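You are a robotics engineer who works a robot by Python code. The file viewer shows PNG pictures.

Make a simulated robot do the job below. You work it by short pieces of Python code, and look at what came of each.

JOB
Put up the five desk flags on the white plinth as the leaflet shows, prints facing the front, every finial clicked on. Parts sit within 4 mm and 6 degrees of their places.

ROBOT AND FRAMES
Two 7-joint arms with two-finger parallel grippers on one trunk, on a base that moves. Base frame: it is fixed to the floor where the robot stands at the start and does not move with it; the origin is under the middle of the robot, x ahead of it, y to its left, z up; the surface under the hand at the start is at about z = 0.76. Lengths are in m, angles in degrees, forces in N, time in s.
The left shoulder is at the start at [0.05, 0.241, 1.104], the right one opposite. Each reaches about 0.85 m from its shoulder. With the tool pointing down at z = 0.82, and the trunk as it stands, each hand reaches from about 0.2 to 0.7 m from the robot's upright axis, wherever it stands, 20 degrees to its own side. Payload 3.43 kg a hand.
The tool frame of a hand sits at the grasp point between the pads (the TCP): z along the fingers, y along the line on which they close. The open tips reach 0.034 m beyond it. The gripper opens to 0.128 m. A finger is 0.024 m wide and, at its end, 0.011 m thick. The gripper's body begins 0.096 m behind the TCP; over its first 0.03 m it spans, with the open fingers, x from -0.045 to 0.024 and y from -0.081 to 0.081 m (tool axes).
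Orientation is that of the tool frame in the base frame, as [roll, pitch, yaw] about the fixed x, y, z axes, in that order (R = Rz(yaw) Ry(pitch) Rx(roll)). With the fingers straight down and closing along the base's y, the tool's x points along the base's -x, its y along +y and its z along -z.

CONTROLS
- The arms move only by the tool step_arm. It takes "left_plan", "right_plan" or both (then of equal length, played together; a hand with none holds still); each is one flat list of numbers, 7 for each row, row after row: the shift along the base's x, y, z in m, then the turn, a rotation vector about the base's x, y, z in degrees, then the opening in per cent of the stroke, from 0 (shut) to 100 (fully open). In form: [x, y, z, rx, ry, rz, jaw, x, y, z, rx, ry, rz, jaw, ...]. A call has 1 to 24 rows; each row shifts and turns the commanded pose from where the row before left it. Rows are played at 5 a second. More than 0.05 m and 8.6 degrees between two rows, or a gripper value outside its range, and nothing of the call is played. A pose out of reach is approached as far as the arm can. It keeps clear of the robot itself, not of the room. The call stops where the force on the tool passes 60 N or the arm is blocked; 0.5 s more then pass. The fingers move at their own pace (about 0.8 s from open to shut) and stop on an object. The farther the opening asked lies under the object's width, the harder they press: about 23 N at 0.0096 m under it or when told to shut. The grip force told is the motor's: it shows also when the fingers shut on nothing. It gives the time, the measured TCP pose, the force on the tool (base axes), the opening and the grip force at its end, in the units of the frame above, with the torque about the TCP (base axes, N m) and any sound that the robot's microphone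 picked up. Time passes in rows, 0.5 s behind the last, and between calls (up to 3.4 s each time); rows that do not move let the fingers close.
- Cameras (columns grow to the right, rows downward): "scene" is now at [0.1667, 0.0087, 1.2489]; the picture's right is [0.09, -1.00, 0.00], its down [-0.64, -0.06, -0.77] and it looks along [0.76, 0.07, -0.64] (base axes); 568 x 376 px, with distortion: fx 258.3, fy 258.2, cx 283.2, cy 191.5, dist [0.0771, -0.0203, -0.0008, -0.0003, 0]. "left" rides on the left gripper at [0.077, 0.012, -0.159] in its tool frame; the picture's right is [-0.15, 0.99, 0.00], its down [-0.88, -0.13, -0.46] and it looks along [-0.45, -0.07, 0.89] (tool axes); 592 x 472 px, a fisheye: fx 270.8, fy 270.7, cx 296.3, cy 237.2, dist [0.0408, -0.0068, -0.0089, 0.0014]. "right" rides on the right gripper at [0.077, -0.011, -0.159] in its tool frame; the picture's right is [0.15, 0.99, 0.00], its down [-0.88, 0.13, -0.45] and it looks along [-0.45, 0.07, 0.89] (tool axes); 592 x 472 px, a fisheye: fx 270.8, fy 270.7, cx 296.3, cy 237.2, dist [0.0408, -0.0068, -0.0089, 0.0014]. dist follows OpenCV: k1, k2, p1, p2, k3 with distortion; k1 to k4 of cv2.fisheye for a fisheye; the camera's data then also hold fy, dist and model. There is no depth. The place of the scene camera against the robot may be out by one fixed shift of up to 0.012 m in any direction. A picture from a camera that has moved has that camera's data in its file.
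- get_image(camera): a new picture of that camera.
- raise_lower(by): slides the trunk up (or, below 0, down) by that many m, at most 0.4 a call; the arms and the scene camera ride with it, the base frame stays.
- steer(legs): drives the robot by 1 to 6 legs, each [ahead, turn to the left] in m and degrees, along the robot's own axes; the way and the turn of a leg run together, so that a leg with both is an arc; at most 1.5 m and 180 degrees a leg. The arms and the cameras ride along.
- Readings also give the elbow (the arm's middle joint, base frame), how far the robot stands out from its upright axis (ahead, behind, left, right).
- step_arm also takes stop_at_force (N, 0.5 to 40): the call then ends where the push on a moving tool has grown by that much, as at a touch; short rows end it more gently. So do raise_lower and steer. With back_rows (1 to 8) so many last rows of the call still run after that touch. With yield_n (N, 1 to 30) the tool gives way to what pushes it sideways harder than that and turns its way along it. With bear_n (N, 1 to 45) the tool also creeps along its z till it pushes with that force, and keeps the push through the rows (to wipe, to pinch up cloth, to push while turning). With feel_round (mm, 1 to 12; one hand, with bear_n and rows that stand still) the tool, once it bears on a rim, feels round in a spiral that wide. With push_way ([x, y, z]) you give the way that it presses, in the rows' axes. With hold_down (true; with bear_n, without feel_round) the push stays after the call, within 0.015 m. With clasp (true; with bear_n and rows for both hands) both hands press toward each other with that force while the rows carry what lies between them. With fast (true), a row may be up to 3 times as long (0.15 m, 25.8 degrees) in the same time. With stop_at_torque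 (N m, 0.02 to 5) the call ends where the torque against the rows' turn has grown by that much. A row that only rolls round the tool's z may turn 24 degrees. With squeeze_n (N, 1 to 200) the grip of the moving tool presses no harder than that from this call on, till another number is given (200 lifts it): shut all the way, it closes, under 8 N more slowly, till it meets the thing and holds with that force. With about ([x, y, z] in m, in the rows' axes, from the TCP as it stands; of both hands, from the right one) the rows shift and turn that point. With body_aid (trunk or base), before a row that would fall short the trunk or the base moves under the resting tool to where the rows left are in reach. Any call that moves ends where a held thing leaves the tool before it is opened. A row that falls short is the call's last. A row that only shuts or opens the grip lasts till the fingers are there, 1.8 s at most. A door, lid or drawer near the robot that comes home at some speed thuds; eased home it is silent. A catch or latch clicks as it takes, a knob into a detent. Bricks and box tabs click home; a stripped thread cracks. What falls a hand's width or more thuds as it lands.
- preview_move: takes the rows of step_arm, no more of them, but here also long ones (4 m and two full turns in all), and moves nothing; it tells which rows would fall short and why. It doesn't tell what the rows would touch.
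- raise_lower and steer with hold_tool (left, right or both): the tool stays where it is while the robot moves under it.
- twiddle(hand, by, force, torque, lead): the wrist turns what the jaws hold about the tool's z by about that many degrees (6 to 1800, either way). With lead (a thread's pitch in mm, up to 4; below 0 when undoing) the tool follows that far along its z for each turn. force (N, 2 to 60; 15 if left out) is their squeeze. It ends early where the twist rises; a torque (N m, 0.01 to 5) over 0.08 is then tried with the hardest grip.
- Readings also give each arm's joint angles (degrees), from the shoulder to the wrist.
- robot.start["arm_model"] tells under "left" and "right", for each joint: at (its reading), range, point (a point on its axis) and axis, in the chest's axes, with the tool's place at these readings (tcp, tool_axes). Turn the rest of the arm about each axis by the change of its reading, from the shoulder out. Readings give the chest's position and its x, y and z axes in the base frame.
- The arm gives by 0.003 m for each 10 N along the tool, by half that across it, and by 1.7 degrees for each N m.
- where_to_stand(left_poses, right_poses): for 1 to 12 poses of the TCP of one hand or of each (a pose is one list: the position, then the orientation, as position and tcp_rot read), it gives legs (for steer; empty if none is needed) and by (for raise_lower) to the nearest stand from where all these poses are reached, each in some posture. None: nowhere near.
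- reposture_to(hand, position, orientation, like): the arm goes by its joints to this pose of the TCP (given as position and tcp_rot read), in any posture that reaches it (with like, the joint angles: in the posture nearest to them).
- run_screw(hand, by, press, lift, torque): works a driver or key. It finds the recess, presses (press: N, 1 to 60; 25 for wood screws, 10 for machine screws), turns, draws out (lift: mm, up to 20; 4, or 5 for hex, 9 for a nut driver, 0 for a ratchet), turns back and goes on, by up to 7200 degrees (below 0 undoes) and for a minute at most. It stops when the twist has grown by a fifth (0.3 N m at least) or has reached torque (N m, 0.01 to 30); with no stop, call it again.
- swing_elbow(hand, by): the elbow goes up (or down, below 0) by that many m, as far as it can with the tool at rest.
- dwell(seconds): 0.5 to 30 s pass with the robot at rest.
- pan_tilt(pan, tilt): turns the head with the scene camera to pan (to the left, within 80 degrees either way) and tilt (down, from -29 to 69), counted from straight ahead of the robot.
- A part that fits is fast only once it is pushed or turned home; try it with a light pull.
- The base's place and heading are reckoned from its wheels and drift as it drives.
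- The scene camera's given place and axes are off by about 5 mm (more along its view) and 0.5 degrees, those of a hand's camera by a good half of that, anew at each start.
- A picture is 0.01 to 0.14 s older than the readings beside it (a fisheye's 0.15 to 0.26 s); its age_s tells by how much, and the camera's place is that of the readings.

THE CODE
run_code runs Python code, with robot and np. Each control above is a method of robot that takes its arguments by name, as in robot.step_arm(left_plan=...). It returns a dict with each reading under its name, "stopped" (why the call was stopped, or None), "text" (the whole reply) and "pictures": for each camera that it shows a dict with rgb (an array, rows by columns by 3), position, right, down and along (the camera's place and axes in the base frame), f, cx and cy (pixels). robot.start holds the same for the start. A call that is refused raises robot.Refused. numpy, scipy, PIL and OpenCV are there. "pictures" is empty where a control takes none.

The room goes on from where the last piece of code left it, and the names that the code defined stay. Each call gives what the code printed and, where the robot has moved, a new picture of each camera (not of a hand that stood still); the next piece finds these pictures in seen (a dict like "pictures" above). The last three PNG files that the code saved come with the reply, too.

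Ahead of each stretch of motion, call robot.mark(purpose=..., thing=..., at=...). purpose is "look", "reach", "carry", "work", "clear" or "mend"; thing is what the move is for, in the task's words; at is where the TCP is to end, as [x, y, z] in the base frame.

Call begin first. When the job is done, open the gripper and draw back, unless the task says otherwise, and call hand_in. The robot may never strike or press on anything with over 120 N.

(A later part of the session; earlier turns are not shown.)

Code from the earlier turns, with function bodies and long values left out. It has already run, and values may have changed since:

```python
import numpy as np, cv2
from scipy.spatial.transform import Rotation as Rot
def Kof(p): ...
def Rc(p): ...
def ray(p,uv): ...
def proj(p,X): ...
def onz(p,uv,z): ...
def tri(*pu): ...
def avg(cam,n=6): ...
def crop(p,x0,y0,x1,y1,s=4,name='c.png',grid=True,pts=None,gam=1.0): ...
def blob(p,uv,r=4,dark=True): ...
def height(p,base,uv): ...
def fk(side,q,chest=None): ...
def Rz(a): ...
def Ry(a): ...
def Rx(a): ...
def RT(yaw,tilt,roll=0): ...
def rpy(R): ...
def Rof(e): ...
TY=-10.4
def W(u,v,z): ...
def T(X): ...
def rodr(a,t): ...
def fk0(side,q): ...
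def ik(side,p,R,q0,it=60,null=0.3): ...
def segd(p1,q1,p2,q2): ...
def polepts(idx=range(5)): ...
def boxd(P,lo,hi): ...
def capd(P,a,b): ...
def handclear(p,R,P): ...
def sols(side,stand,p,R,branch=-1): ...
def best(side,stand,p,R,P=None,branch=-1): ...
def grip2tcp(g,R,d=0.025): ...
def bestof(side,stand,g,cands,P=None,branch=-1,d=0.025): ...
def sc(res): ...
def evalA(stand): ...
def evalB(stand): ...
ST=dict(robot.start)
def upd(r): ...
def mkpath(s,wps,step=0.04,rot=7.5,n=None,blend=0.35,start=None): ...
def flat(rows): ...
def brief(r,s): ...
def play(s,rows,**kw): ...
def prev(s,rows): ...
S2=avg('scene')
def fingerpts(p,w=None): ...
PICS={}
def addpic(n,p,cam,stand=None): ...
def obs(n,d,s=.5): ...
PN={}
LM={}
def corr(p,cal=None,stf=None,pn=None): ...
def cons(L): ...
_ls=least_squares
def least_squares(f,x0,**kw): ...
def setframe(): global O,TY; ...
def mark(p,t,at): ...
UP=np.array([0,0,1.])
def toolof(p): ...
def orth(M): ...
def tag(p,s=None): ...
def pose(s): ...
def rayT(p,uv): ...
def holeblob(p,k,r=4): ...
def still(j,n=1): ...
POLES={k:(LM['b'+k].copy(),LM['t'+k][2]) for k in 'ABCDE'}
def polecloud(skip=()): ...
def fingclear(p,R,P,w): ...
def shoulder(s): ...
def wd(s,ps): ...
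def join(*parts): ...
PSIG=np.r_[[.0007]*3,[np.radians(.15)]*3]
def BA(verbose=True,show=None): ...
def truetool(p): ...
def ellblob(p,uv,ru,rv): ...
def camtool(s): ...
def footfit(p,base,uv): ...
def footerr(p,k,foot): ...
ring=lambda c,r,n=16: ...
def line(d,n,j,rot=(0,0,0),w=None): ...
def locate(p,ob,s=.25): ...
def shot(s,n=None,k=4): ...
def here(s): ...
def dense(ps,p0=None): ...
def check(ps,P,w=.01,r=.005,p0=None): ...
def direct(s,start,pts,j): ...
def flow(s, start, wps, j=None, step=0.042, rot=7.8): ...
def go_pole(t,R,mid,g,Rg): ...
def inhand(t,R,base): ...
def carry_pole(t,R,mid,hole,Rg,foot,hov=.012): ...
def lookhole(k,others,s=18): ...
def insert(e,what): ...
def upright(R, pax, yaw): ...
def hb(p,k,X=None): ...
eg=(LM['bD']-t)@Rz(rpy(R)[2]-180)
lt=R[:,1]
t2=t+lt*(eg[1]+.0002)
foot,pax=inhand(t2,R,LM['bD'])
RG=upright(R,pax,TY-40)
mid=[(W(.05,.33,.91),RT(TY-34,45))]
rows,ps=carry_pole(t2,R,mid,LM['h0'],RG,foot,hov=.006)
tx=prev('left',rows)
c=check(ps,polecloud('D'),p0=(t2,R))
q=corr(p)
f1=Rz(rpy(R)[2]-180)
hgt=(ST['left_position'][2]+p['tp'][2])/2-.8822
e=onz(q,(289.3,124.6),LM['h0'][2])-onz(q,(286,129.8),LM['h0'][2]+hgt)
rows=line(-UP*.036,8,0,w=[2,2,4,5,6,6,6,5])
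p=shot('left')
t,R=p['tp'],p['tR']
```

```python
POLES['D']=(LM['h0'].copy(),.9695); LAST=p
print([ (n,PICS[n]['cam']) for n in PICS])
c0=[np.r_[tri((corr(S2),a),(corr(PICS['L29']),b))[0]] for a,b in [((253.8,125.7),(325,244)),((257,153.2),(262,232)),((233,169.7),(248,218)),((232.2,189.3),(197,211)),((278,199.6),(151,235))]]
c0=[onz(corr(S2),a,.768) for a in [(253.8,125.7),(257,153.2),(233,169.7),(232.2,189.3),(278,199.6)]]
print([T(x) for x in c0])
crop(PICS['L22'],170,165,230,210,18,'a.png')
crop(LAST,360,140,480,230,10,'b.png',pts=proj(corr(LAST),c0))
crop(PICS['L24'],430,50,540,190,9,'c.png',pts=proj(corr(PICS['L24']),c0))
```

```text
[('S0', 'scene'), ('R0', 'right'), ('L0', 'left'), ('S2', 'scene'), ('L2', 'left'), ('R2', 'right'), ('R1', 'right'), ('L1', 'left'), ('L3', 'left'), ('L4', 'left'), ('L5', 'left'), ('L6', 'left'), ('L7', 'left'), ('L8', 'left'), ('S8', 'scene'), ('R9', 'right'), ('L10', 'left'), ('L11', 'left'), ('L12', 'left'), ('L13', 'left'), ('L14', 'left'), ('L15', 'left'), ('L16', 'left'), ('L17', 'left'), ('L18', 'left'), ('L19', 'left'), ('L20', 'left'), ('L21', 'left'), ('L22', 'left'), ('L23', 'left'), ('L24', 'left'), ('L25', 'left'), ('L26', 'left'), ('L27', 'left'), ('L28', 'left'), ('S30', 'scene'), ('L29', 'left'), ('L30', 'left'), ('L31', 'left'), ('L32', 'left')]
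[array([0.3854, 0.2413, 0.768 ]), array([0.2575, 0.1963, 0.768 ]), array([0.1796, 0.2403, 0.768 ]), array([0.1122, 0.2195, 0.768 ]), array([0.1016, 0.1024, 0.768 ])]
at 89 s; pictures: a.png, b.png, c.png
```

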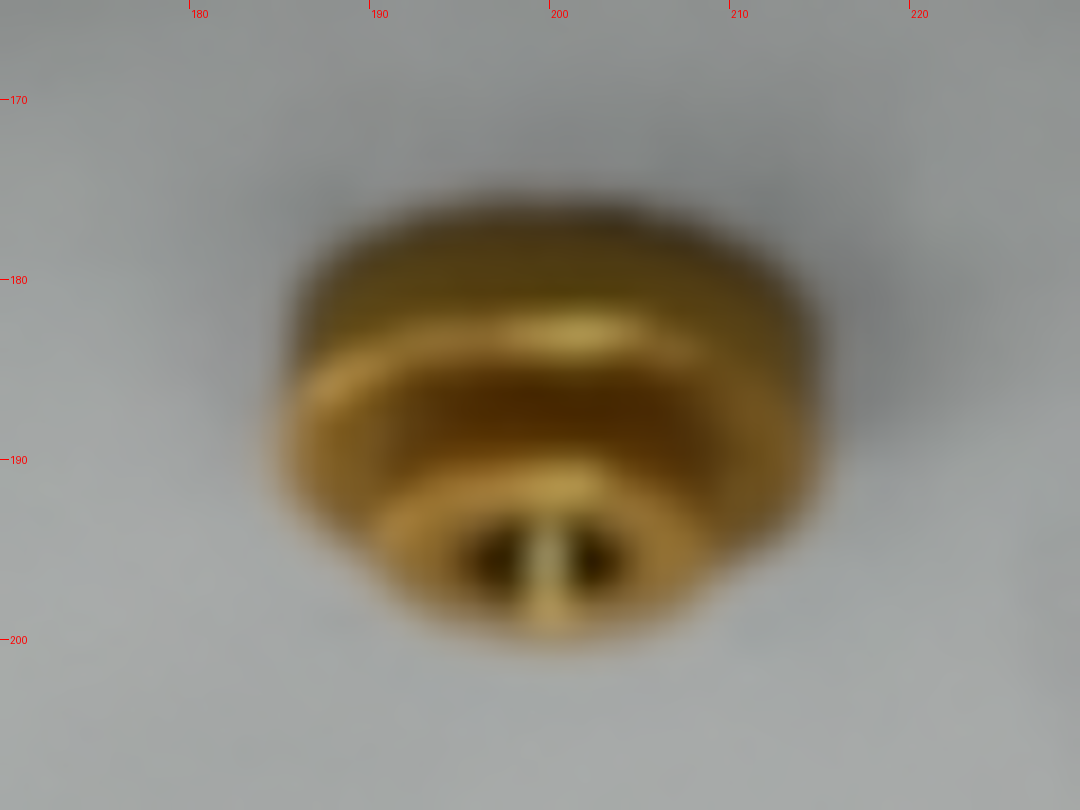

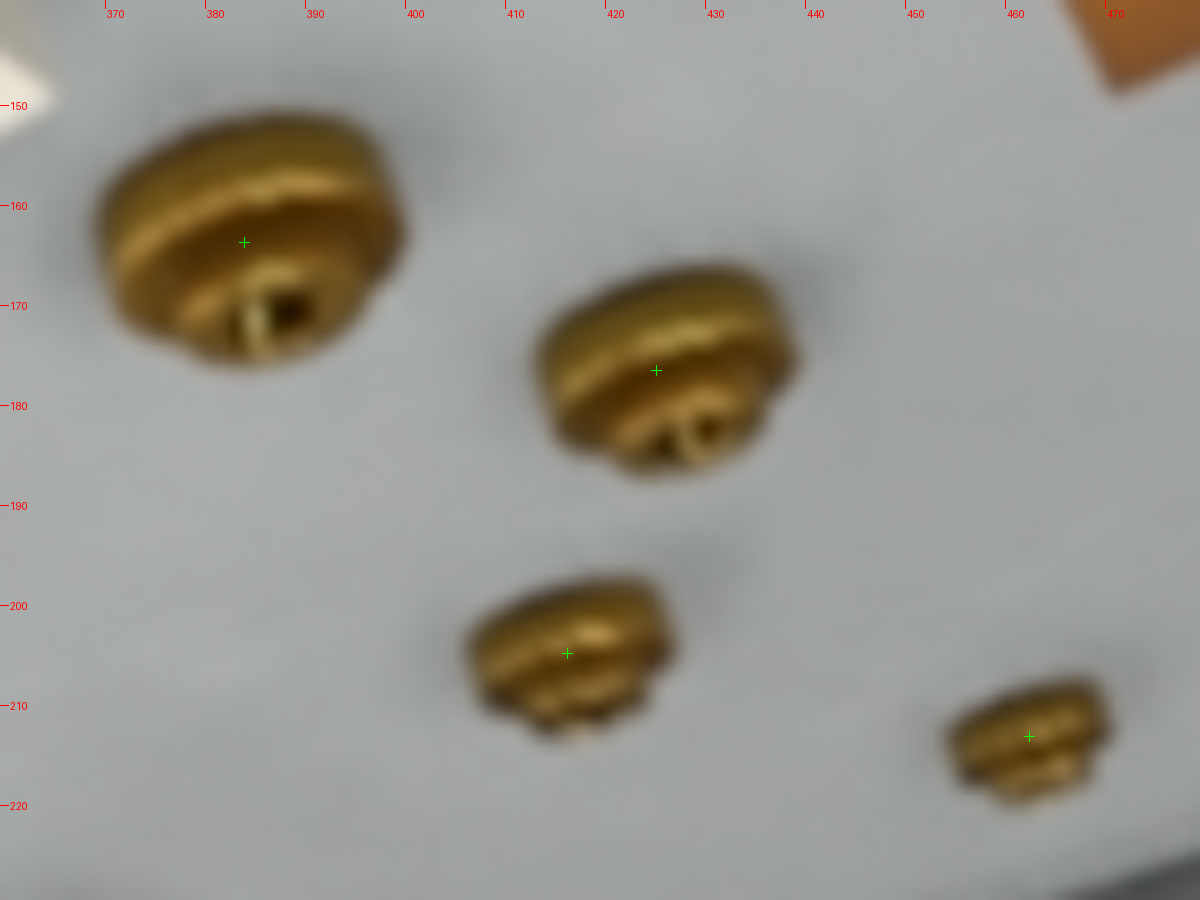

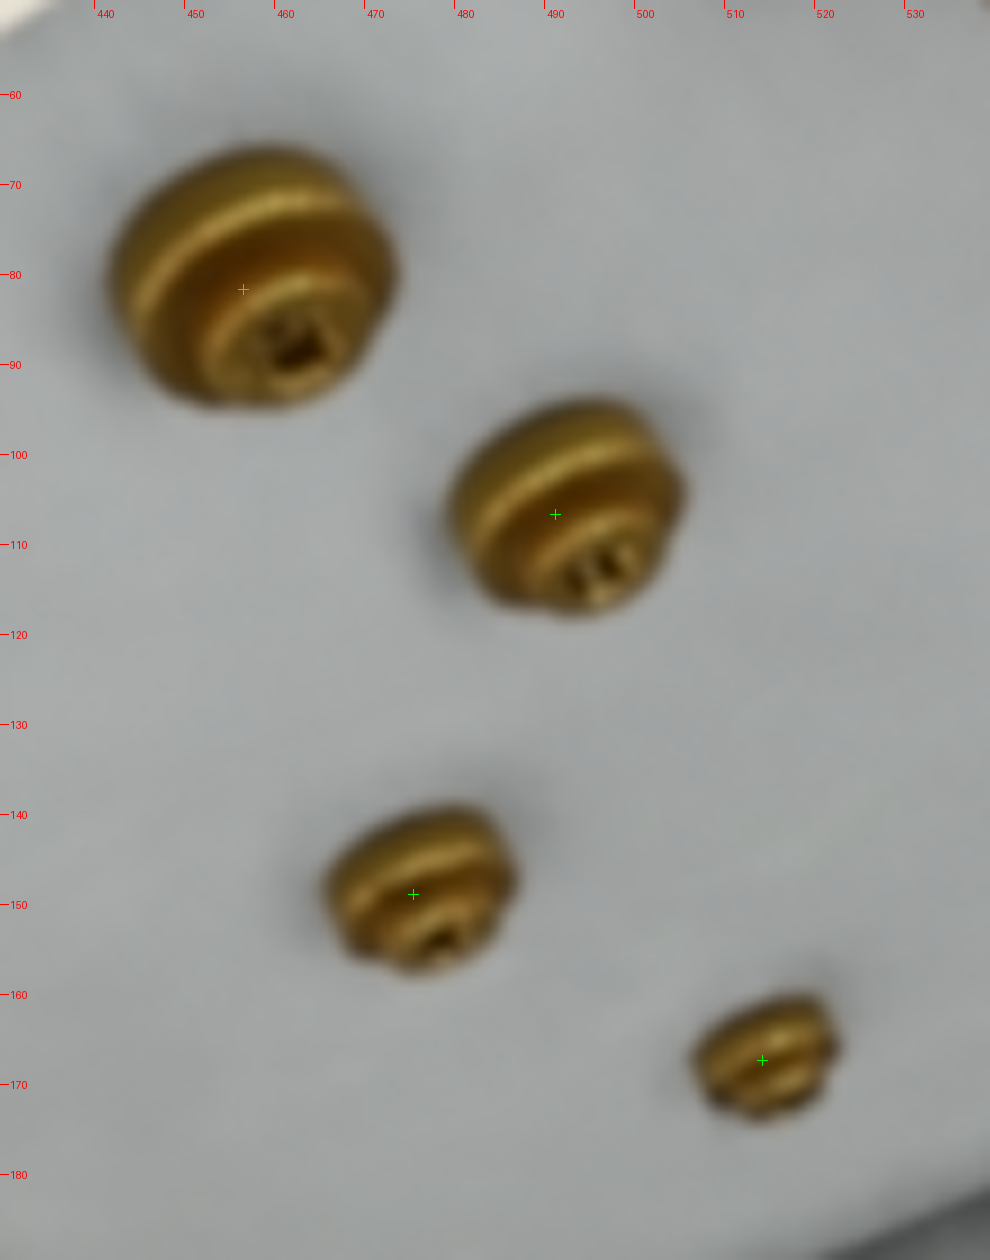

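```python
from scipy.ndimage import map_coordinates
from scipy.spatial import ConvexHull
ANG=np.arange(32)*np.pi/16; CIRC=np.c_[np.cos(ANG),np.sin(ANG),0*ANG]
def hulls(q,c,prof,Rm=np.eye(3)):
    out=[]
    for (r0,z0,r1,z1) in prof:
        X=np.r_[CIRC*r0+[0,0,z0],CIRC*r1+[0,0,z1]]@Rm.T+c; uv=proj(q,X); out.append(ConvexHull(uv).equations)
    return out
def sdist(hs_,U): return np.min([(U@h[:,:2].T+h[:,2]).max(1) for h in hs_],0)
def outline(p,q,c,prof,Rm=np.eye(3),n=40,win=3.5):
    hs_=hulls(q,c,prof,Rm); zc=np.mean([prof[0][1],prof[-1][3]]); c2=proj(q,c+Rm@[0,0,zc]); a=np.asarray(p['rgb'],np.float32); out=[]
    for an in np.arange(n)*2*np.pi/n:
        d=np.array([np.cos(an),np.sin(an)]); s=np.arange(1,45,.1); sd_=sdist(hs_,c2+s[:,None]*d); s0=s[np.argmax(sd_>0)]
        ss=np.arange(max(.5,s0-win),s0+win+1,.1); U=c2+ss[:,None]*d
        v=np.stack([map_coordinates(a[...,k],[U[:,1],U[:,0]],order=1) for k in range(3)],1)
        bg=v[-8:].mean(0); B=v[:,2]
        if bg[2]<85 or abs(bg[0]-bg[2])>.22*bg[0] or v[-12:,2].std()>6: continue
        lo=B[:15].mean()
        if lo>.55*bg[2] or (v[:15,0].mean()-lo)<12: continue
        j=np.where(B<(lo+bg[2])/2)[0][-1]; out.append(U[j]+d*.05)
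    return np.array(out).reshape(-1,2)
def cprof(s): return [(s[0],0,s[0],s[1]),(s[2],0,s[2],s[3])]
CS=np.array([.015,.008,.0095,.015]); TZ=.761
CP=[np.r_[x[:2],TZ] for x in c0]
use=['L22','L29','L16','L11','L24','L17','L13','L6','S2','S30','L32','L30']
obs('S30',dict(h0=holeblob(PICS['S30'],'h0'),pFL=(203.6,249.6),pBL=(215.6,223.6),pFR=(439.1,294.6),pBR=(432,261)),.5)
sd=BA(verbose=False); setframe()
for it in range(2):
    D=[]
    for n in use:
        p=PICS[n];q=corr(p)
        for i,c in enumerate(CP):
            uv=proj(q,c)
            if not(20<uv[0]<560 and 20<uv[1]<300): continue
            U=outline(p,q,c,cprof(CS))
            if len(U)>=26: D.append((n,q,i,U))
    def f(x):
        return np.concatenate([sdist(hulls(q,np.r_[x[5+2*i:7+2*i],x[4]],cprof(x[:4])),U)*(1 if n in PN else .3) for n,q,i,U in D])
    sol=_ls(f,np.r_[CS,TZ,np.array(CP)[:,:2].ravel()],x_scale=.001,diff_step=1e-4,loss='soft_l1',f_scale=.5,max_nfev=12); x=sol.x
    CS=x[:4];TZ=x[4];CP=[np.r_[x[5+2*i:7+2*i],TZ] for i in range(5)]
    print(CS,TZ,np.std(sol.fun),[(n,i,len(U)) for n,q,i,U in D])
print([T(c) for c in CP],LM['h0'][2],LM['rL'][2])
```

```text
[0.5459 0.0671 0.    ] -11.312877252460835
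[0.0156 0.0082 0.01   0.014 ] 0.7610184329524575 0.251868945368563 [('L22', 2, 27), ('L22', 3, 33), ('L22', 4, 38), ('L29', 3, 33), ('L29', 4, 40), ('L16', 1, 39), ('L16', 4, 40), ('L11', 0, 34), ('L11', 3, 34), ('L11', 4, 38), ('L24', 0, 40), ('L24', 1, 39), ('L24', 2, 36), ('L24', 3, 35), ('L24', 4, 37), ('L17', 0, 40), ('L17', 1, 40), ('L17', 2, 40), ('L17', 3, 40), ('L17', 4, 40), ('L13', 0, 39), ('L13', 1, 38), ('L13', 2, 38), ('L13', 4, 37), ('L6', 0, 40), ('L6', 4, 33), ('S2', 0, 40), ('S2', 1, 40), ('S2', 2, 40), ('S2', 3, 40), ('S2', 4, 40), ('S30', 0, 40), ('S30', 1, 40), ('S30', 2, 40), ('S30', 3, 40), ('S30', 4, 40), ('L32', 0, 40), ('L32', 1, 39), ('L32', 2, 38), ('L32', 3, 37), ('L30', 0, 40), ('L30', 1, 40), ('L30', 2, 35), ('L30', 3, 35)]
[0.0156 0.0084 0.0099 0.0141] 0.7609508453736609 0.25698771301134643 [('L22', 2, 29), ('L22', 3, 40), ('L22', 4, 40), ('L29', 3, 40), ('L29', 4, 40), ('L16', 1, 35), ('L16', 2, 27), ('L16', 3, 30), ('L16', 4, 40), ('L11', 0, 32), ('L11', 3, 40), ('L11', 4, 39), ('L24', 0, 40), ('L24', 1, 40), ('L24', 2, 40), ('L24', 3, 40), ('L24', 4, 40), ('L17', 0, 40), ('L17', 1, 40), ('L17', 2, 40), ('L17', 3, 40), ('L17', 4, 40), ('L13', 0, 40), ('L13', 1, 40), ('L13', 2, 40), ('L13', 4, 40), ('L6', 0, 40), ('L6', 4, 38), ('S2', 0, 40), ('S2', 1, 40), ('S2', 2, 40), ('S2', 3, 40), ('S2', 4, 40), ('S30', 0, 40), ('S30', 1, 40), ('S30', 2, 40), ('S30', 3, 40), ('S30', 4, 40), ('L32', 0, 40), ('L32', 1, 40), ('L32', 2, 40), ('L32', 3, 40), ('L30', 0, 40), ('L30', 1, 40), ('L30', 2, 40), ('L30', 3, 40)]
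[array([0.39  , 0.2421, 0.761 ]), array([0.2613, 0.1972, 0.761 ]), array([0.1833, 0.242 , 0.761 ]), array([0.115 , 0.2207, 0.761 ]), array([0.1041, 0.1025, 0.761 ])] 0.7965265882684684 0.7619215557740743
at 89 s; pictures: none, as the robot has not moved
```

```python
def fwd(R): f=R[:,2]*[1,1,0]; return f/np.linalg.norm(f)
def colgrasp(c,yaw,a=35):
    R=RT(TY+yaw,a); s,co=np.sin(np.radians(a)),np.cos(np.radians(a))
    return c-fwd(R)*(.034*s-.012*co+.0015)+UP*(.034*co+.012*s+.0015),R
def standcloud(): return np.array([W(u,v,.796) for u in np.linspace(0,.105,5) for v in np.linspace(.305,.476,7)]+[W(u,v,.796) for u in(-.035,0,.035) for v in np.linspace(-.24,.24,25)])
def boardcloud(): return np.array([W(.30+(z-.76)*.12,v,z) for v in np.linspace(-.325,.083,18) for z in np.linspace(.77,1.06,10)])
t,R=here('left')
g,Rg=colgrasp(CP[3],-78); f0=fwd(R)
a=direct('left',(t,R),[(t-f0*.018+UP*.003,R),(t-f0*.046+UP*.008,R)],28)
b=flow('left',a[1][-1],[(W(-.01,.27,.862),RT(TY-52,42),36),(W(.08,.27,.85),RT(TY-72,36),40),(g+UP*.03-fwd(Rg)*.006,Rg,40)],28,step=.035,rot=6.5)
c=direct('left',b[1][-1],[(g+UP*.018,Rg),(g+UP*.014,Rg),(g+UP*.014,Rg)],40)
rows,ps=join(a,b,c)
tx=prev('left',rows);print(tx); cl=check(ps,polecloud(),w=.045,p0=(t,R)); check(ps,standcloud(),w=.045,r=0); print(wd('left',ps))
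```

```text
every row is in reach
hand clear 0.034 at 0.0, finger clear 0.014 at 2.5, rows 12
hand clear 0.069 at 9.8, finger clear 0.021 at 6.0, rows 12
[0.269 0.258 0.288 0.32  0.353 0.386 0.422 0.453 0.476 0.479 0.481 0.481]
at 89 s; pictures: scene
```

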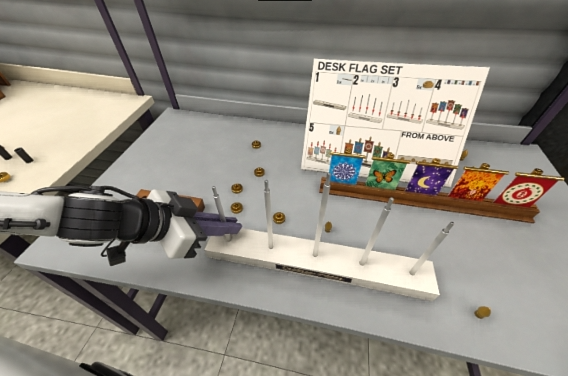

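```python
mark('clear','short pole',ps[1][0]); r=play('left',still(28))
mark('reach','collar',g); r=play('left',rows)
def fitcollars(p,idx,extra={}):
    # place the picture by the collars that lie on the table
    q=corr(p); D=[]
    for it in range(2):
        D=[(i,outline(p,corr(p),CP[i],cprof(CS),win=4.5 if it==0 else 3)) for i in idx]; D=[d for d in D if len(d[1])>=10]
        def f(x):
            q=corr(p,pn=x); d=x.copy(); d[:3]+=np.cross(d[3:],p['tp']-p['position'])
            t=p['tp']+d[:3]; R=Rot.from_rotvec(x[3:]).as_matrix()@p['tR']; e2=np.r_[t-p['rp'],Rot.from_matrix(R@p['rR'].T).as_rotvec()]
            return np.concatenate([sdist(hulls(q,CP[i],cprof(CS)),U)/(1. if i==idx[0] else 2.) for i,U in D]+[(proj(q,LM[k])-uv)/.5 for k,uv in extra.items()]+[d/PSIG,e2/PSIG])
        sol=_ls(f,PN.get(p['name'],np.zeros(6)),x_scale=.001,diff_step=None,loss='soft_l1'); PN[p['name']]=sol.x
    print('pts',[(i,len(U),sdist(hulls(corr(p),CP[i],cprof(CS)),U).std().round(2)) for i,U in D],'pn',(sol.x[:3]*1000).round(1),np.degrees(sol.x[3:]).round(2))
    return truetool(p)
def colpts(q,c,Rm=np.eye(3)): return proj(q,np.concatenate([CIRC[::2]*r_+[0,0,z] for r_,z in((CS[0],0),(CS[0],CS[1]),(CS[2],CS[3]))])@Rm.T+c)
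p=shot('left'); t,R=fitcollars(p,[3,4]); print((g-t)@Rz(rpy(R)[2]-180)*1000,rpy(R),rpy(Rg))
crop(p,220,130,380,260,8,'a.png',pts=colpts(corr(p),CP[3]),gam=.8)
```

```text
left stop: None T [0.0024 0.1974 0.8517] rpy [179.7, 45.2, 128.3] F [0.2, -0.7, -0.2] M [-0.02, -0.01, -0.02] w 0.0361 0.0 q [22.8, 92.1, -62.3, 133.3, 19.7, -23.7, 55.6] el [-0.265  0.526  1.172] cz 1.1751
   > left joints allow a turn about the tool's z of: [230.0, -110.0]
left stop: None T [0.1118 0.2332 0.8111] rpy [180.0, 34.9, 90.6] F [-0.1, 0.1, -0.1] M [-0.02, -0.01, 0.02] w 0.0515 0.0 q [-65.8, 131.2, 10.2, 84.2, 10.3, 34.2, 65.6] el [-0.097  0.405  1.24 ] cz 1.1751
   > left joints allow a turn about the tool's z of: [240.0, -130.0]
pts [(3, 34, np.float64(0.32)), (4, 36, np.float64(0.29))] pn [-1.1 -0.8  0.8] [-0.07 -0.01 -0.03]
[  1.3509   2.61   -14.9192] [-179.9048   34.9135   90.6818] [180.      35.      90.6871]
at 92 s; pictures: scene, left, a.png
```

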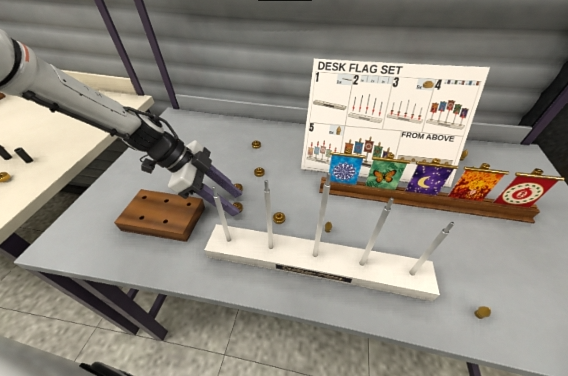

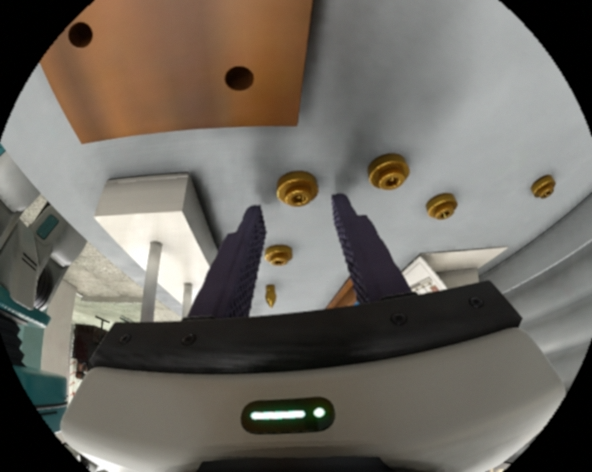

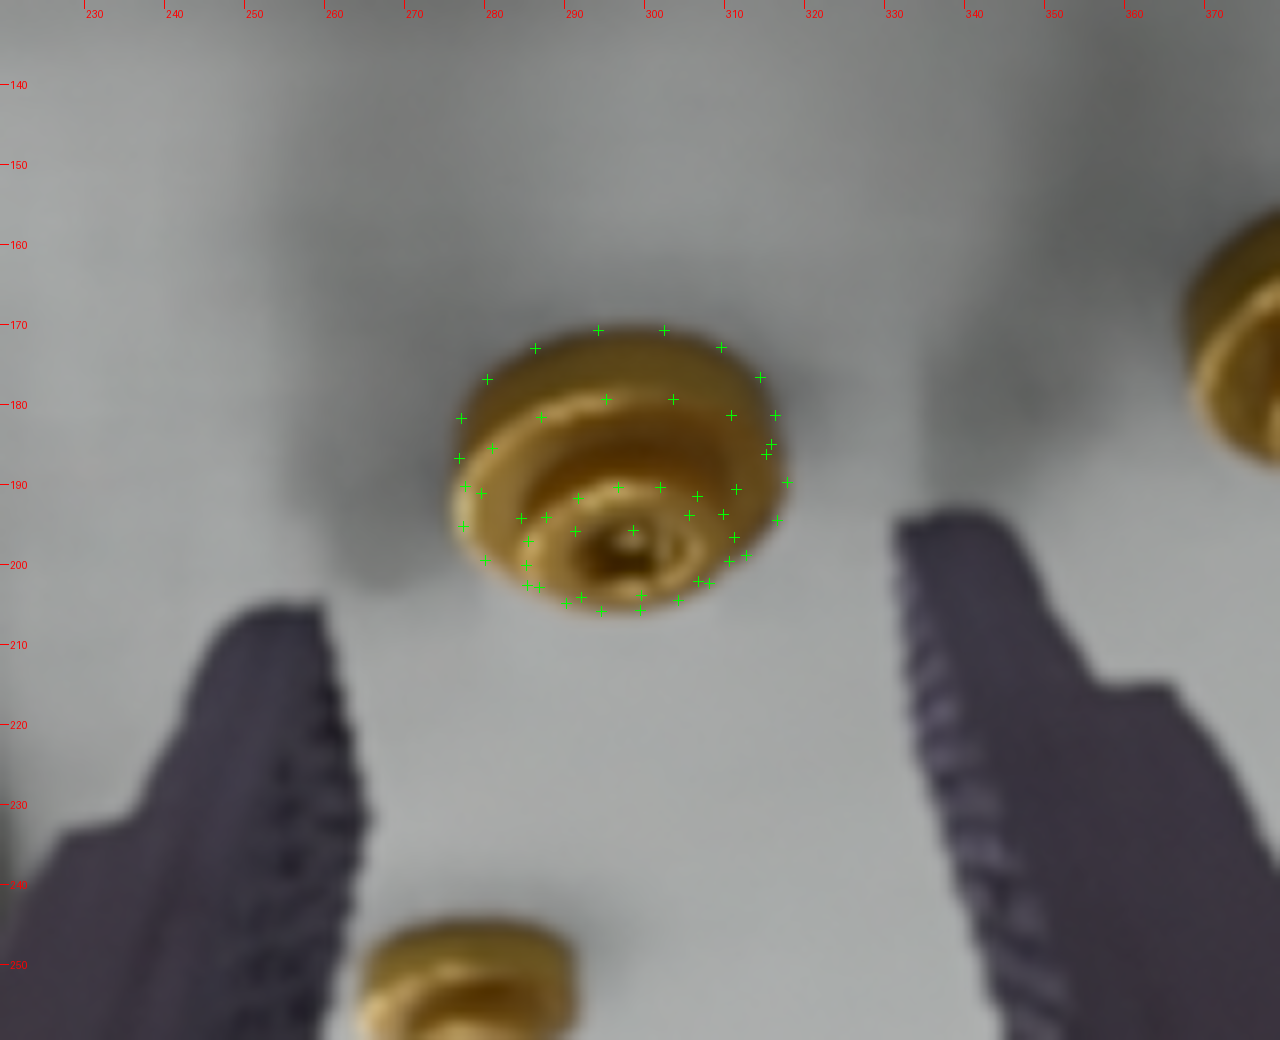

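```python
d=g-t; rows=line(d,4,40,w=[3,3,2,1]); print(prev('left',rows))
r=play('left',rows,stop_at_force=3)
r=play('left',still(0))
p=shot('left'); PG=p; t,R=fitcollars(p,[2,1,0]); print((g-t)@Rz(rpy(R)[2]-180)*1000,rpy(R),rpy(Rg))
crop(p,240,150,360,260,10,'a.png',pts=colpts(corr(p),CP[3]),gam=.7)
```

```text
left hand would fall short: row 3 (row 3: joint 1 at its end (1 is at the shoulder); short by 0.004 m and 0.0 degrees; another posture of the arm reaches the last pose; with body_aid the robot looks for a place from which the rows are in reach)
left stop: None T [0.1158 0.2335 0.8031] rpy [179.1, 34.9, 90.4] F [0.9, -0.4, 0.2] M [0.01, -0.03, 0.02] w 0.0515 0.2 q [-66.2, 139.4, 0.6, 83.3, 32.2, 36.6, 50.5] el [-0.08   0.371  1.25 ] cz 1.1711
   > left joints allow a turn about the tool's z of: [230.0, -130.0]
left stop: None T [0.1157 0.2334 0.8032] rpy [179.1, 34.9, 90.4] F [-0.3, -0.6, 0.5] M [0.03, -0.02, -0.01] w 0.0 17.8 q [-66.2, 139.4, 0.7, 83.4, 32.1, 36.5, 50.5] el [-0.078  0.372  1.249] cz 1.1712
   > left joints allow a turn about the tool's z of: [230.0, -130.0]
pts [(2, 40, np.float64(0.18)), (1, 40, np.float64(0.2)), (0, 40, np.float64(0.23))] pn [ 0.4  0.  -1.9] [ 0.03 -0.03 -0.02]
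[ 1.1537 -1.7975 -6.1001] [179.2202  34.9146  90.6505] [180.      35.      90.6871]
at 94 s; pictures: scene, left, a.png
```

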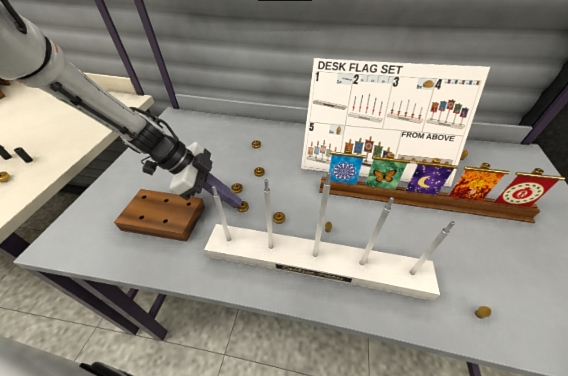

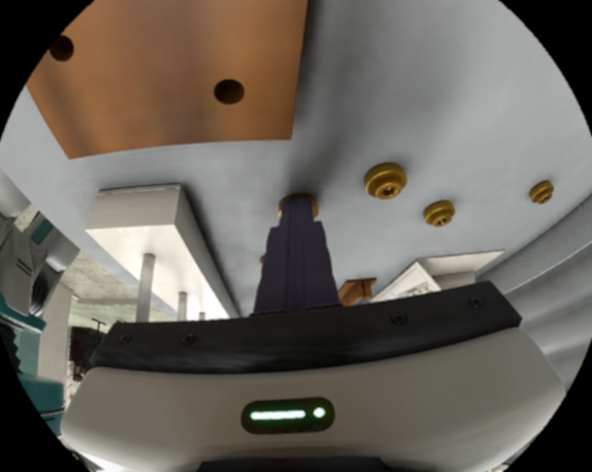

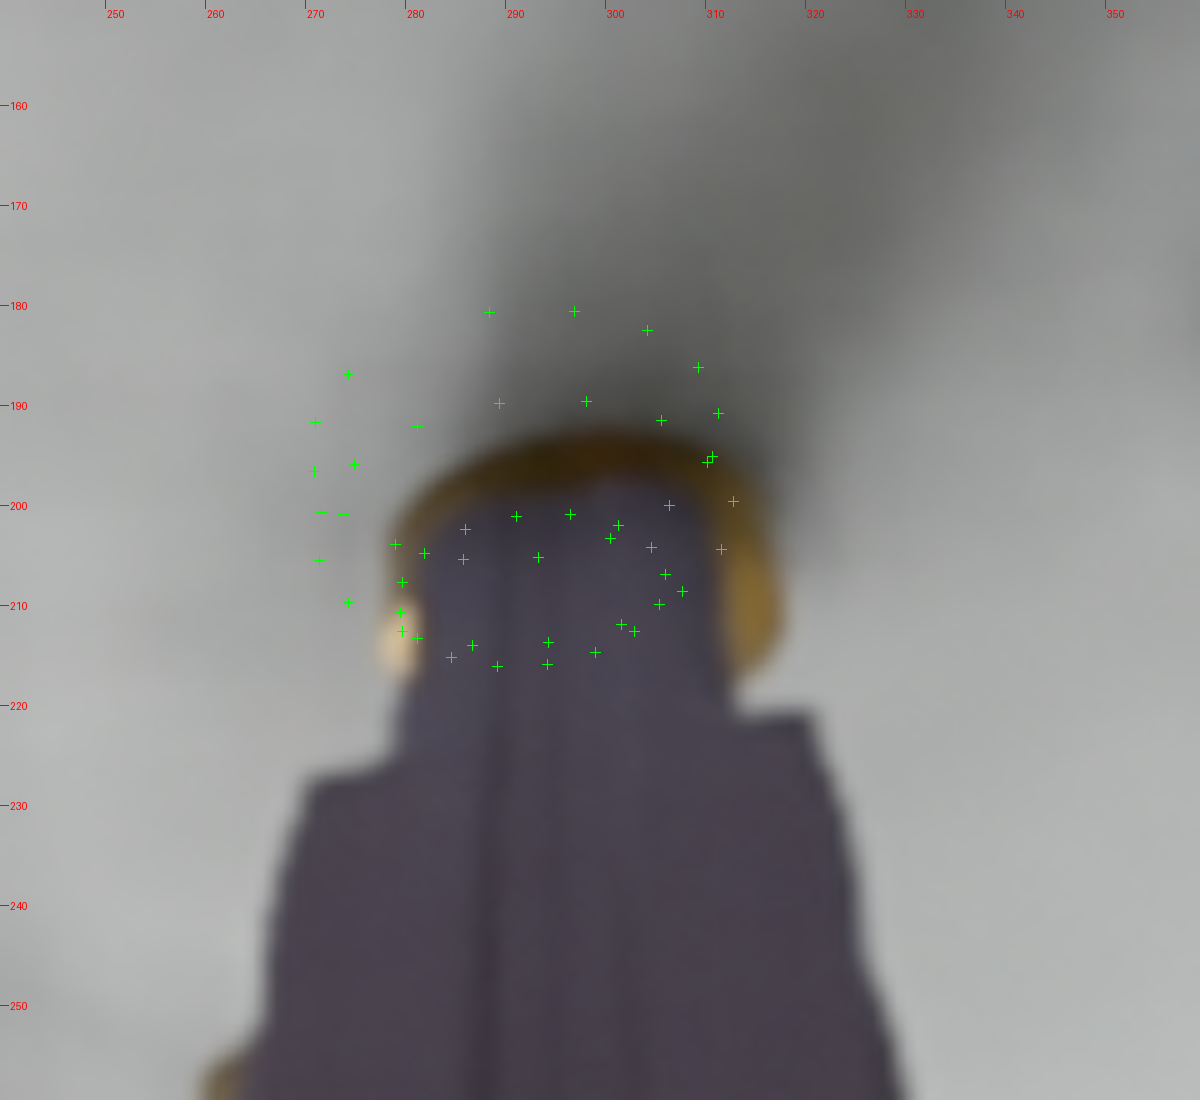

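```python
def local(p,R):
    Rs=Rz(ST['robot x, y, heading'][2]); return (p-np.array(ST['chest position']))@Rs,Rs.T@R
def toW(x): return np.array(ST['chest position'])+Rz(ST['robot x, y, heading'][2])@x
def selfmotion(s,q,dz,n=10):
    q=np.array(q,float); p0,R0_,pts,_=fk0(s,q); z0=pts[3][2]; out=[]
    for k in range(1,n+1):
        def f(x):
            t,R,pts,_=fk0(s,x); return np.r_[(t-p0)*100,Rot.from_matrix(R@R0_.T).as_rotvec()*30,(pts[3][2]-z0-dz*k/n)*30,(x-q)*.001]
        q=_ls(f,q).x; out.append(q); print(q.round(),T(toW(fk0(s,q)[2][3])).round(3))
    return out
_=selfmotion('left',ST['left_joint angles'],-.2,10)
for n,(g_,R_) in dict(h4=colgrasp(LM['h4'],-15),h4top=colgrasp(LM['h4']+UP*.18,-15),h2=colgrasp(LM['h2'],-10),h2top=colgrasp(LM['h2']+UP*.25,-10)).items():
    print(n)
    for q0 in([70,20,-90,110,40,-90,90],[70,20,-90,110,-140,90,-90]):
        q,e_,m=ik('left',*local(g_,R_),q0); print('  ',q.round(),round(e_,4),T(toW(fk0('left',q)[2][3])).round(3))
```

```text
[-68. 129.  14.  83.   6.  33.  68.] [-0.1    0.412  1.228]
[-72. 123.  25.  83. -13.  33.  81.] [-0.116  0.436  1.208]
[-78. 118.  37.  83. -27.  35.  91.] [-0.13   0.452  1.188]
[-86. 114.  50.  83. -39.  38.  98.] [-0.142  0.463  1.168]
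[-97. 111.  66.  83. -49.  42. 104.] [-0.152  0.471  1.148]
[-109.  110.   82.   83.  -57.   46.  108.] [-0.162  0.475  1.128]
[-122.  110.   99.   83.  -64.   50.  111.] [-0.171  0.477  1.108]
[-133.  112.  115.   83.  -70.   54.  113.] [-0.179  0.477  1.088]
[-143.  114.  129.   83.  -76.   58.  115.] [-0.187  0.474  1.068]
[-150.  117.  140.   83.  -81.   62.  116.] [-0.193  0.469  1.048]
h4
   [ 66.  -1. -93.  91.  31. -89.  92.] 0.0 [-0.074  0.134  1.044]
   [  86.   -6. -113.   91. -131.   76.  -72.] 0.0 [-0.057  0.106  1.14 ]
h4top
   [106.  -2. -98.  97.  70. -84. 100.] 0.0 [-0.059  0.127  1.254]
   [ 112.   -3. -103.   97. -105.   79.  -78.] 0.0 [-0.071  0.123  1.282]
h2
   [ 60.  33. -91. 125.  24. -94.  95.] 0.0 [-0.079  0.319  1.035]
   [  85.   27. -116.  125. -145.   82.  -66.] 0.0 [-0.039  0.284  1.137]
h2top
   [121.  32. -97. 129.  82. -87.  99.] 0.0 [-0.079  0.317  1.309]
   [123.  32. -99. 129. -97.  85. -80.] 0.0 [-0.084  0.317  1.319]
at 94 s; pictures: none, as the robot has not moved
```

```python
t,R=here('left')
mark('mend','collar',t+UP*.01)
rows=np.r_[line(UP*.008,1,0),line(UP*.003,1,40),still(40)]
r=play('left',rows)
p=shot('left'); t,R=fitcollars(p,[2,1,0])
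def refit(p,i,c=None):
    q=corr(p); c=CP[i].copy() if c is None else c
    for it in range(4):
        U=outline(p,q,c,cprof(CS),win=5 if it<2 else 3)
        x=_ls(lambda x:sdist(hulls(q,np.r_[x,TZ],cprof(CS)),U),c[:2],x_scale=.001,loss='soft_l1',f_scale=.5); c=np.r_[x.x,TZ]
    print('collar',i,T(c),len(U),x.fun.std().round(2)); return c
CP[3]=refit(p,3,onz(corr(PG),(297.7,207),TZ+.004)*[1,1,0]+UP*TZ)
crop(p,240,150,360,260,10,'a.png',pts=colpts(corr(p),CP[3]),gam=.7)
for yaw,a_ in((-78,35),(-65,35),(-55,35),(-45,35),(-55,40)):
    g,Rg=colgrasp(CP[3],yaw,a_); rows,ps=mkpath('left',[(g+UP*.014,Rg,40),(g-UP*.002,Rg,40)],start=(t,R),step=.015)
    print(yaw,a_,prev('left',rows)); check(ps,polecloud(),w=.05)
```

```text
left stop: None T [0.1151 0.2336 0.8158] rpy [179.2, 34.7, 90.5] F [0.0, -0.3, 0.1] M [0.03, -0.06, 0.0] w 0.051 0.0 q [-64.0, 137.9, 1.8, 84.6, 26.9, 35.5, 54.6] el [-0.084  0.38   1.254] cz 1.1743
   > left joints allow a turn about the tool's z of: [240.0, -130.0]
pts [(2, 31, np.float64(0.26)), (1, 40, np.float64(0.22)), (0, 40, np.float64(0.2))] pn [0.8 1.5 0.3] [ 0.    0.01 -0.  ]
collar 3 [0.1211 0.2065 0.761 ] 39 0.36
-78 35 left hand would fall short: row 3 (row 3: joint 1 at its end (1 is at the shoulder); short by 0.012 m and 0.0 degrees; another posture of the arm reaches the last pose; with body_aid the robot looks for a place from which the rows are in reach)
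hand clear 0.037 at 1.8, finger clear 0.066 at 0.0, rows 4
-65 35 every row is in reach
hand clear 0.028 at 3.0, finger clear 0.060 at 3.0, rows 5
-55 35 every row is in reach
hand clear 0.019 at 4.0, finger clear 0.051 at 4.0, rows 6
-45 35 every row is in reach
hand clear 0.007 at 4.8, finger clear 0.039 at 5.5, rows 7
-55 40 every row is in reach
hand clear 0.019 at 4.0, finger clear 0.051 at 4.0, rows 6
at 96 s; pictures: scene, left, a.png
```

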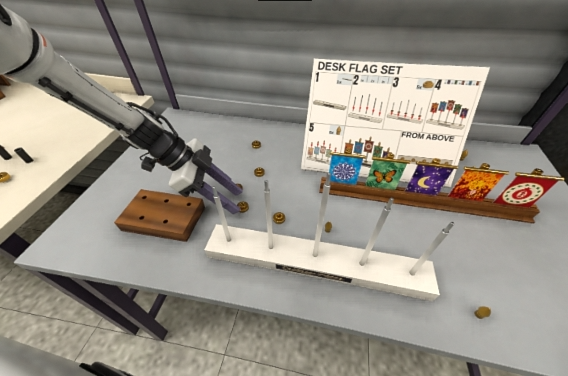

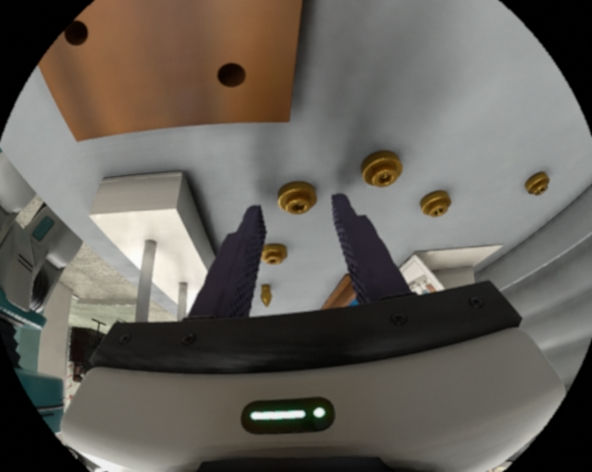

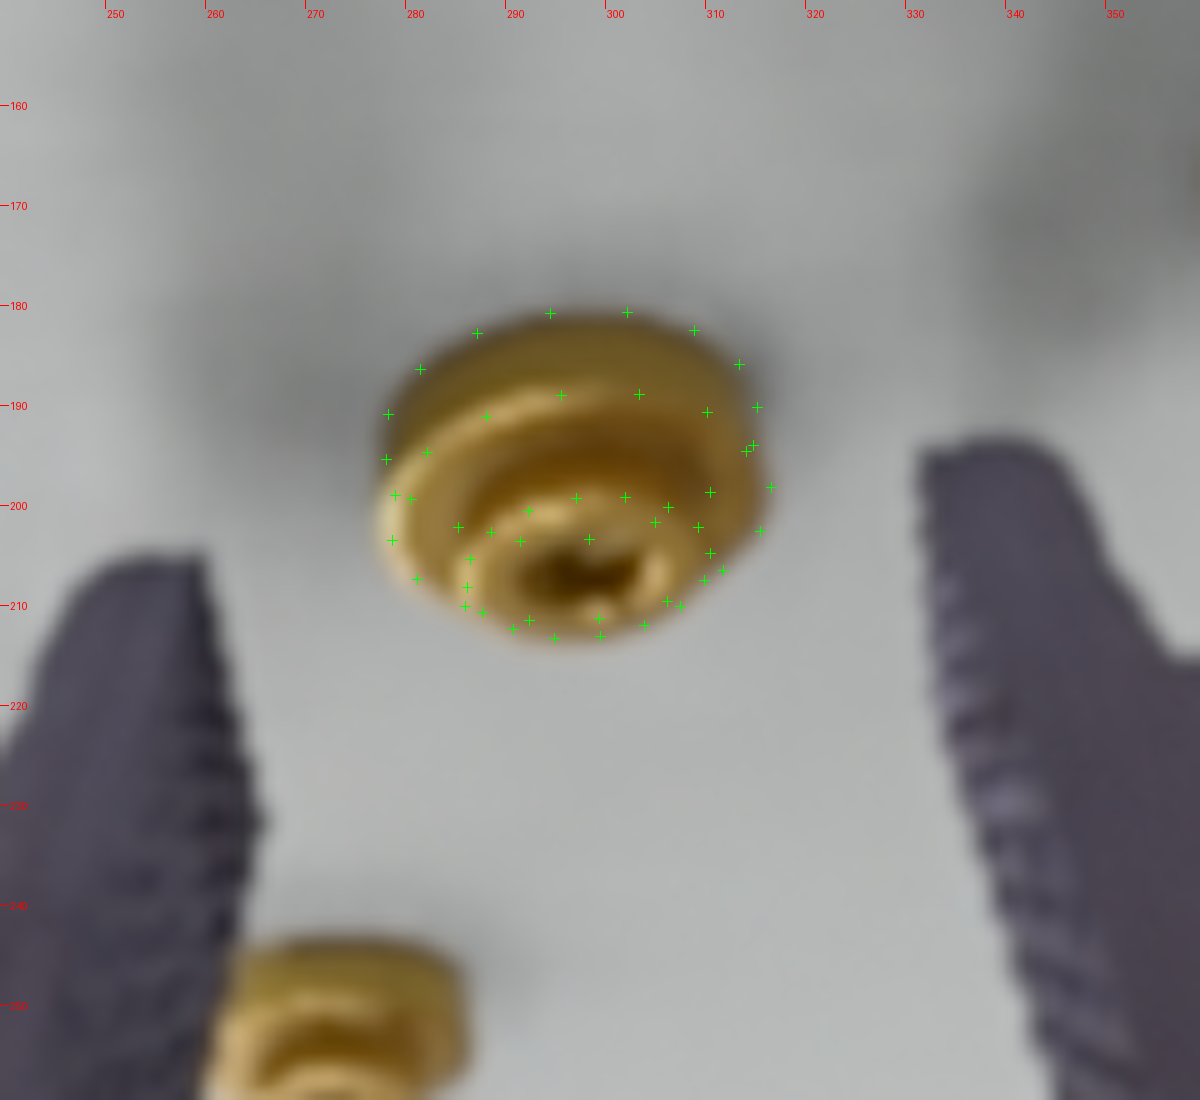

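```python
def ok(s,rows):
    tx=prev(s,rows)
    if 'every row is in reach' not in tx: raise RuntimeError(tx)
g,Rg=colgrasp(CP[3],-60)
a=flow('left',(t,R),[(g+UP*.012,Rg,40)],40,step=.02,rot=6.5); b=direct('left',a[1][-1],[(g+UP*.005,Rg),(g+UP*.001,Rg),(g,Rg)],40)
rows,ps=join(a,b); ok('left',rows); check(ps,polecloud(),w=.05)
mark('mend','collar',g); r=play('left',rows,stop_at_force=3)
p=shot('left'); PG=p; t,R=fitcollars(p,[3,2,1,0]); print((g-t)@Rz(rpy(R)[2]-180)*1000,rpy(R),rpy(Rg))
crop(p,240,150,360,260,10,'a.png',pts=colpts(corr(p),CP[3]),gam=.7)
```

```text
hand clear 0.024 at 3.0, finger clear 0.056 at 3.0, rows 6
left stop: None T [0.117  0.2176 0.7957] rpy [-179.8, 35.0, 108.7] F [0.2, 0.8, -0.6] M [0.03, -0.01, -0.02] w 0.051 0.2 q [-65.2, 133.5, 7.6, 93.3, 35.6, 17.4, 57.6] el [-0.094  0.394  1.246] cz 1.1743
   > left joints allow a turn about the tool's z of: [250.0, -130.0]
pts [(3, 22, np.float64(0.19)), (2, 34, np.float64(0.26)), (1, 40, np.float64(0.17)), (0, 40, np.float64(0.17))] pn [ 0.5  0.8 -0.8] [ 0.05 -0.04 -0.05]
[ 0.6841 -1.1872  1.8895] [-179.7249   34.9935  108.8579] [180.      35.     108.6871]
at 97 s; pictures: scene, left, a.png
```

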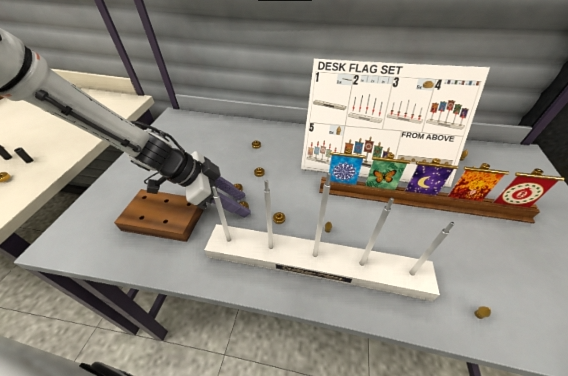

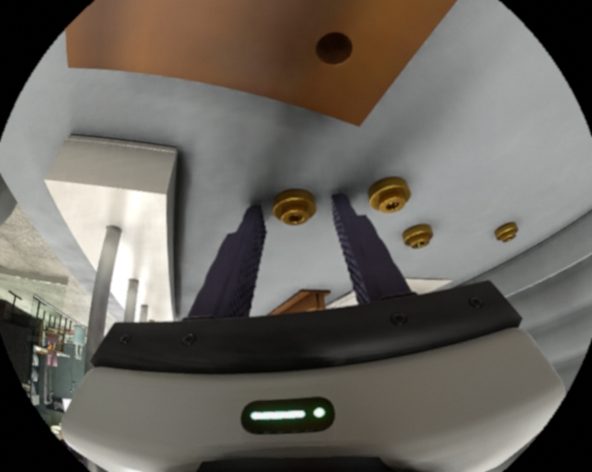

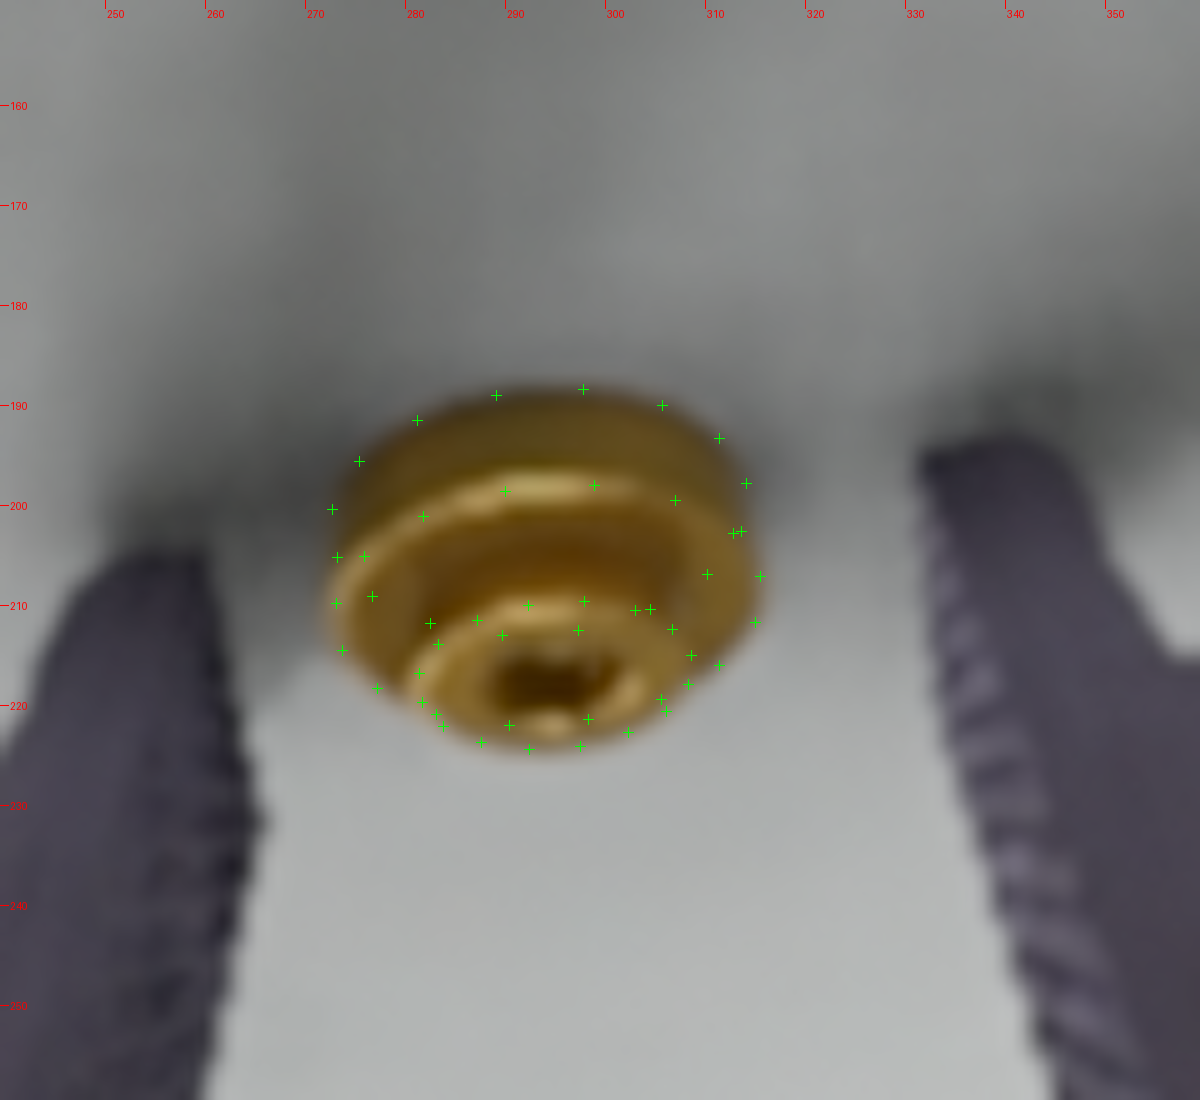

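```python
mark('reach','collar',t); r=play('left',np.r_[line(UP*.0003-R[:,1]*.0008,1,32),still(0)])
p=shot('left'); PG2=p; t,R=fitcollars(p,[2,1,0]); print((g-t)@Rz(rpy(R)[2]-180)*1000,rpy(R),rpy(Rg))
crop(p,240,150,360,260,10,'a.png',pts=colpts(corr(p),CP[3]),gam=.7)
```

```text
left stop: None T [0.1145 0.2167 0.7951] rpy [-179.8, 35.0, 108.7] F [-0.1, -0.1, 0.7] M [0.01, -0.03, -0.03] w 0.0311 23.4 q [-64.9, 133.4, 7.5, 93.7, 35.6, 17.2, 57.5] el [-0.092  0.398  1.245] cz 1.1743
   > left joints allow a turn about the tool's z of: [250.0, -130.0]
pts [(2, 40, np.float64(0.16)), (1, 40, np.float64(0.19)), (0, 40, np.float64(0.2))] pn [ 0.6 -0.  -1.4] [ 0.02 -0.08  0.  ]
[ 1.0006 -0.247   0.4675] [-179.7056   34.9632  108.851 ] [180.      35.     108.6871]
at 99 s; pictures: scene, left, a.png
```

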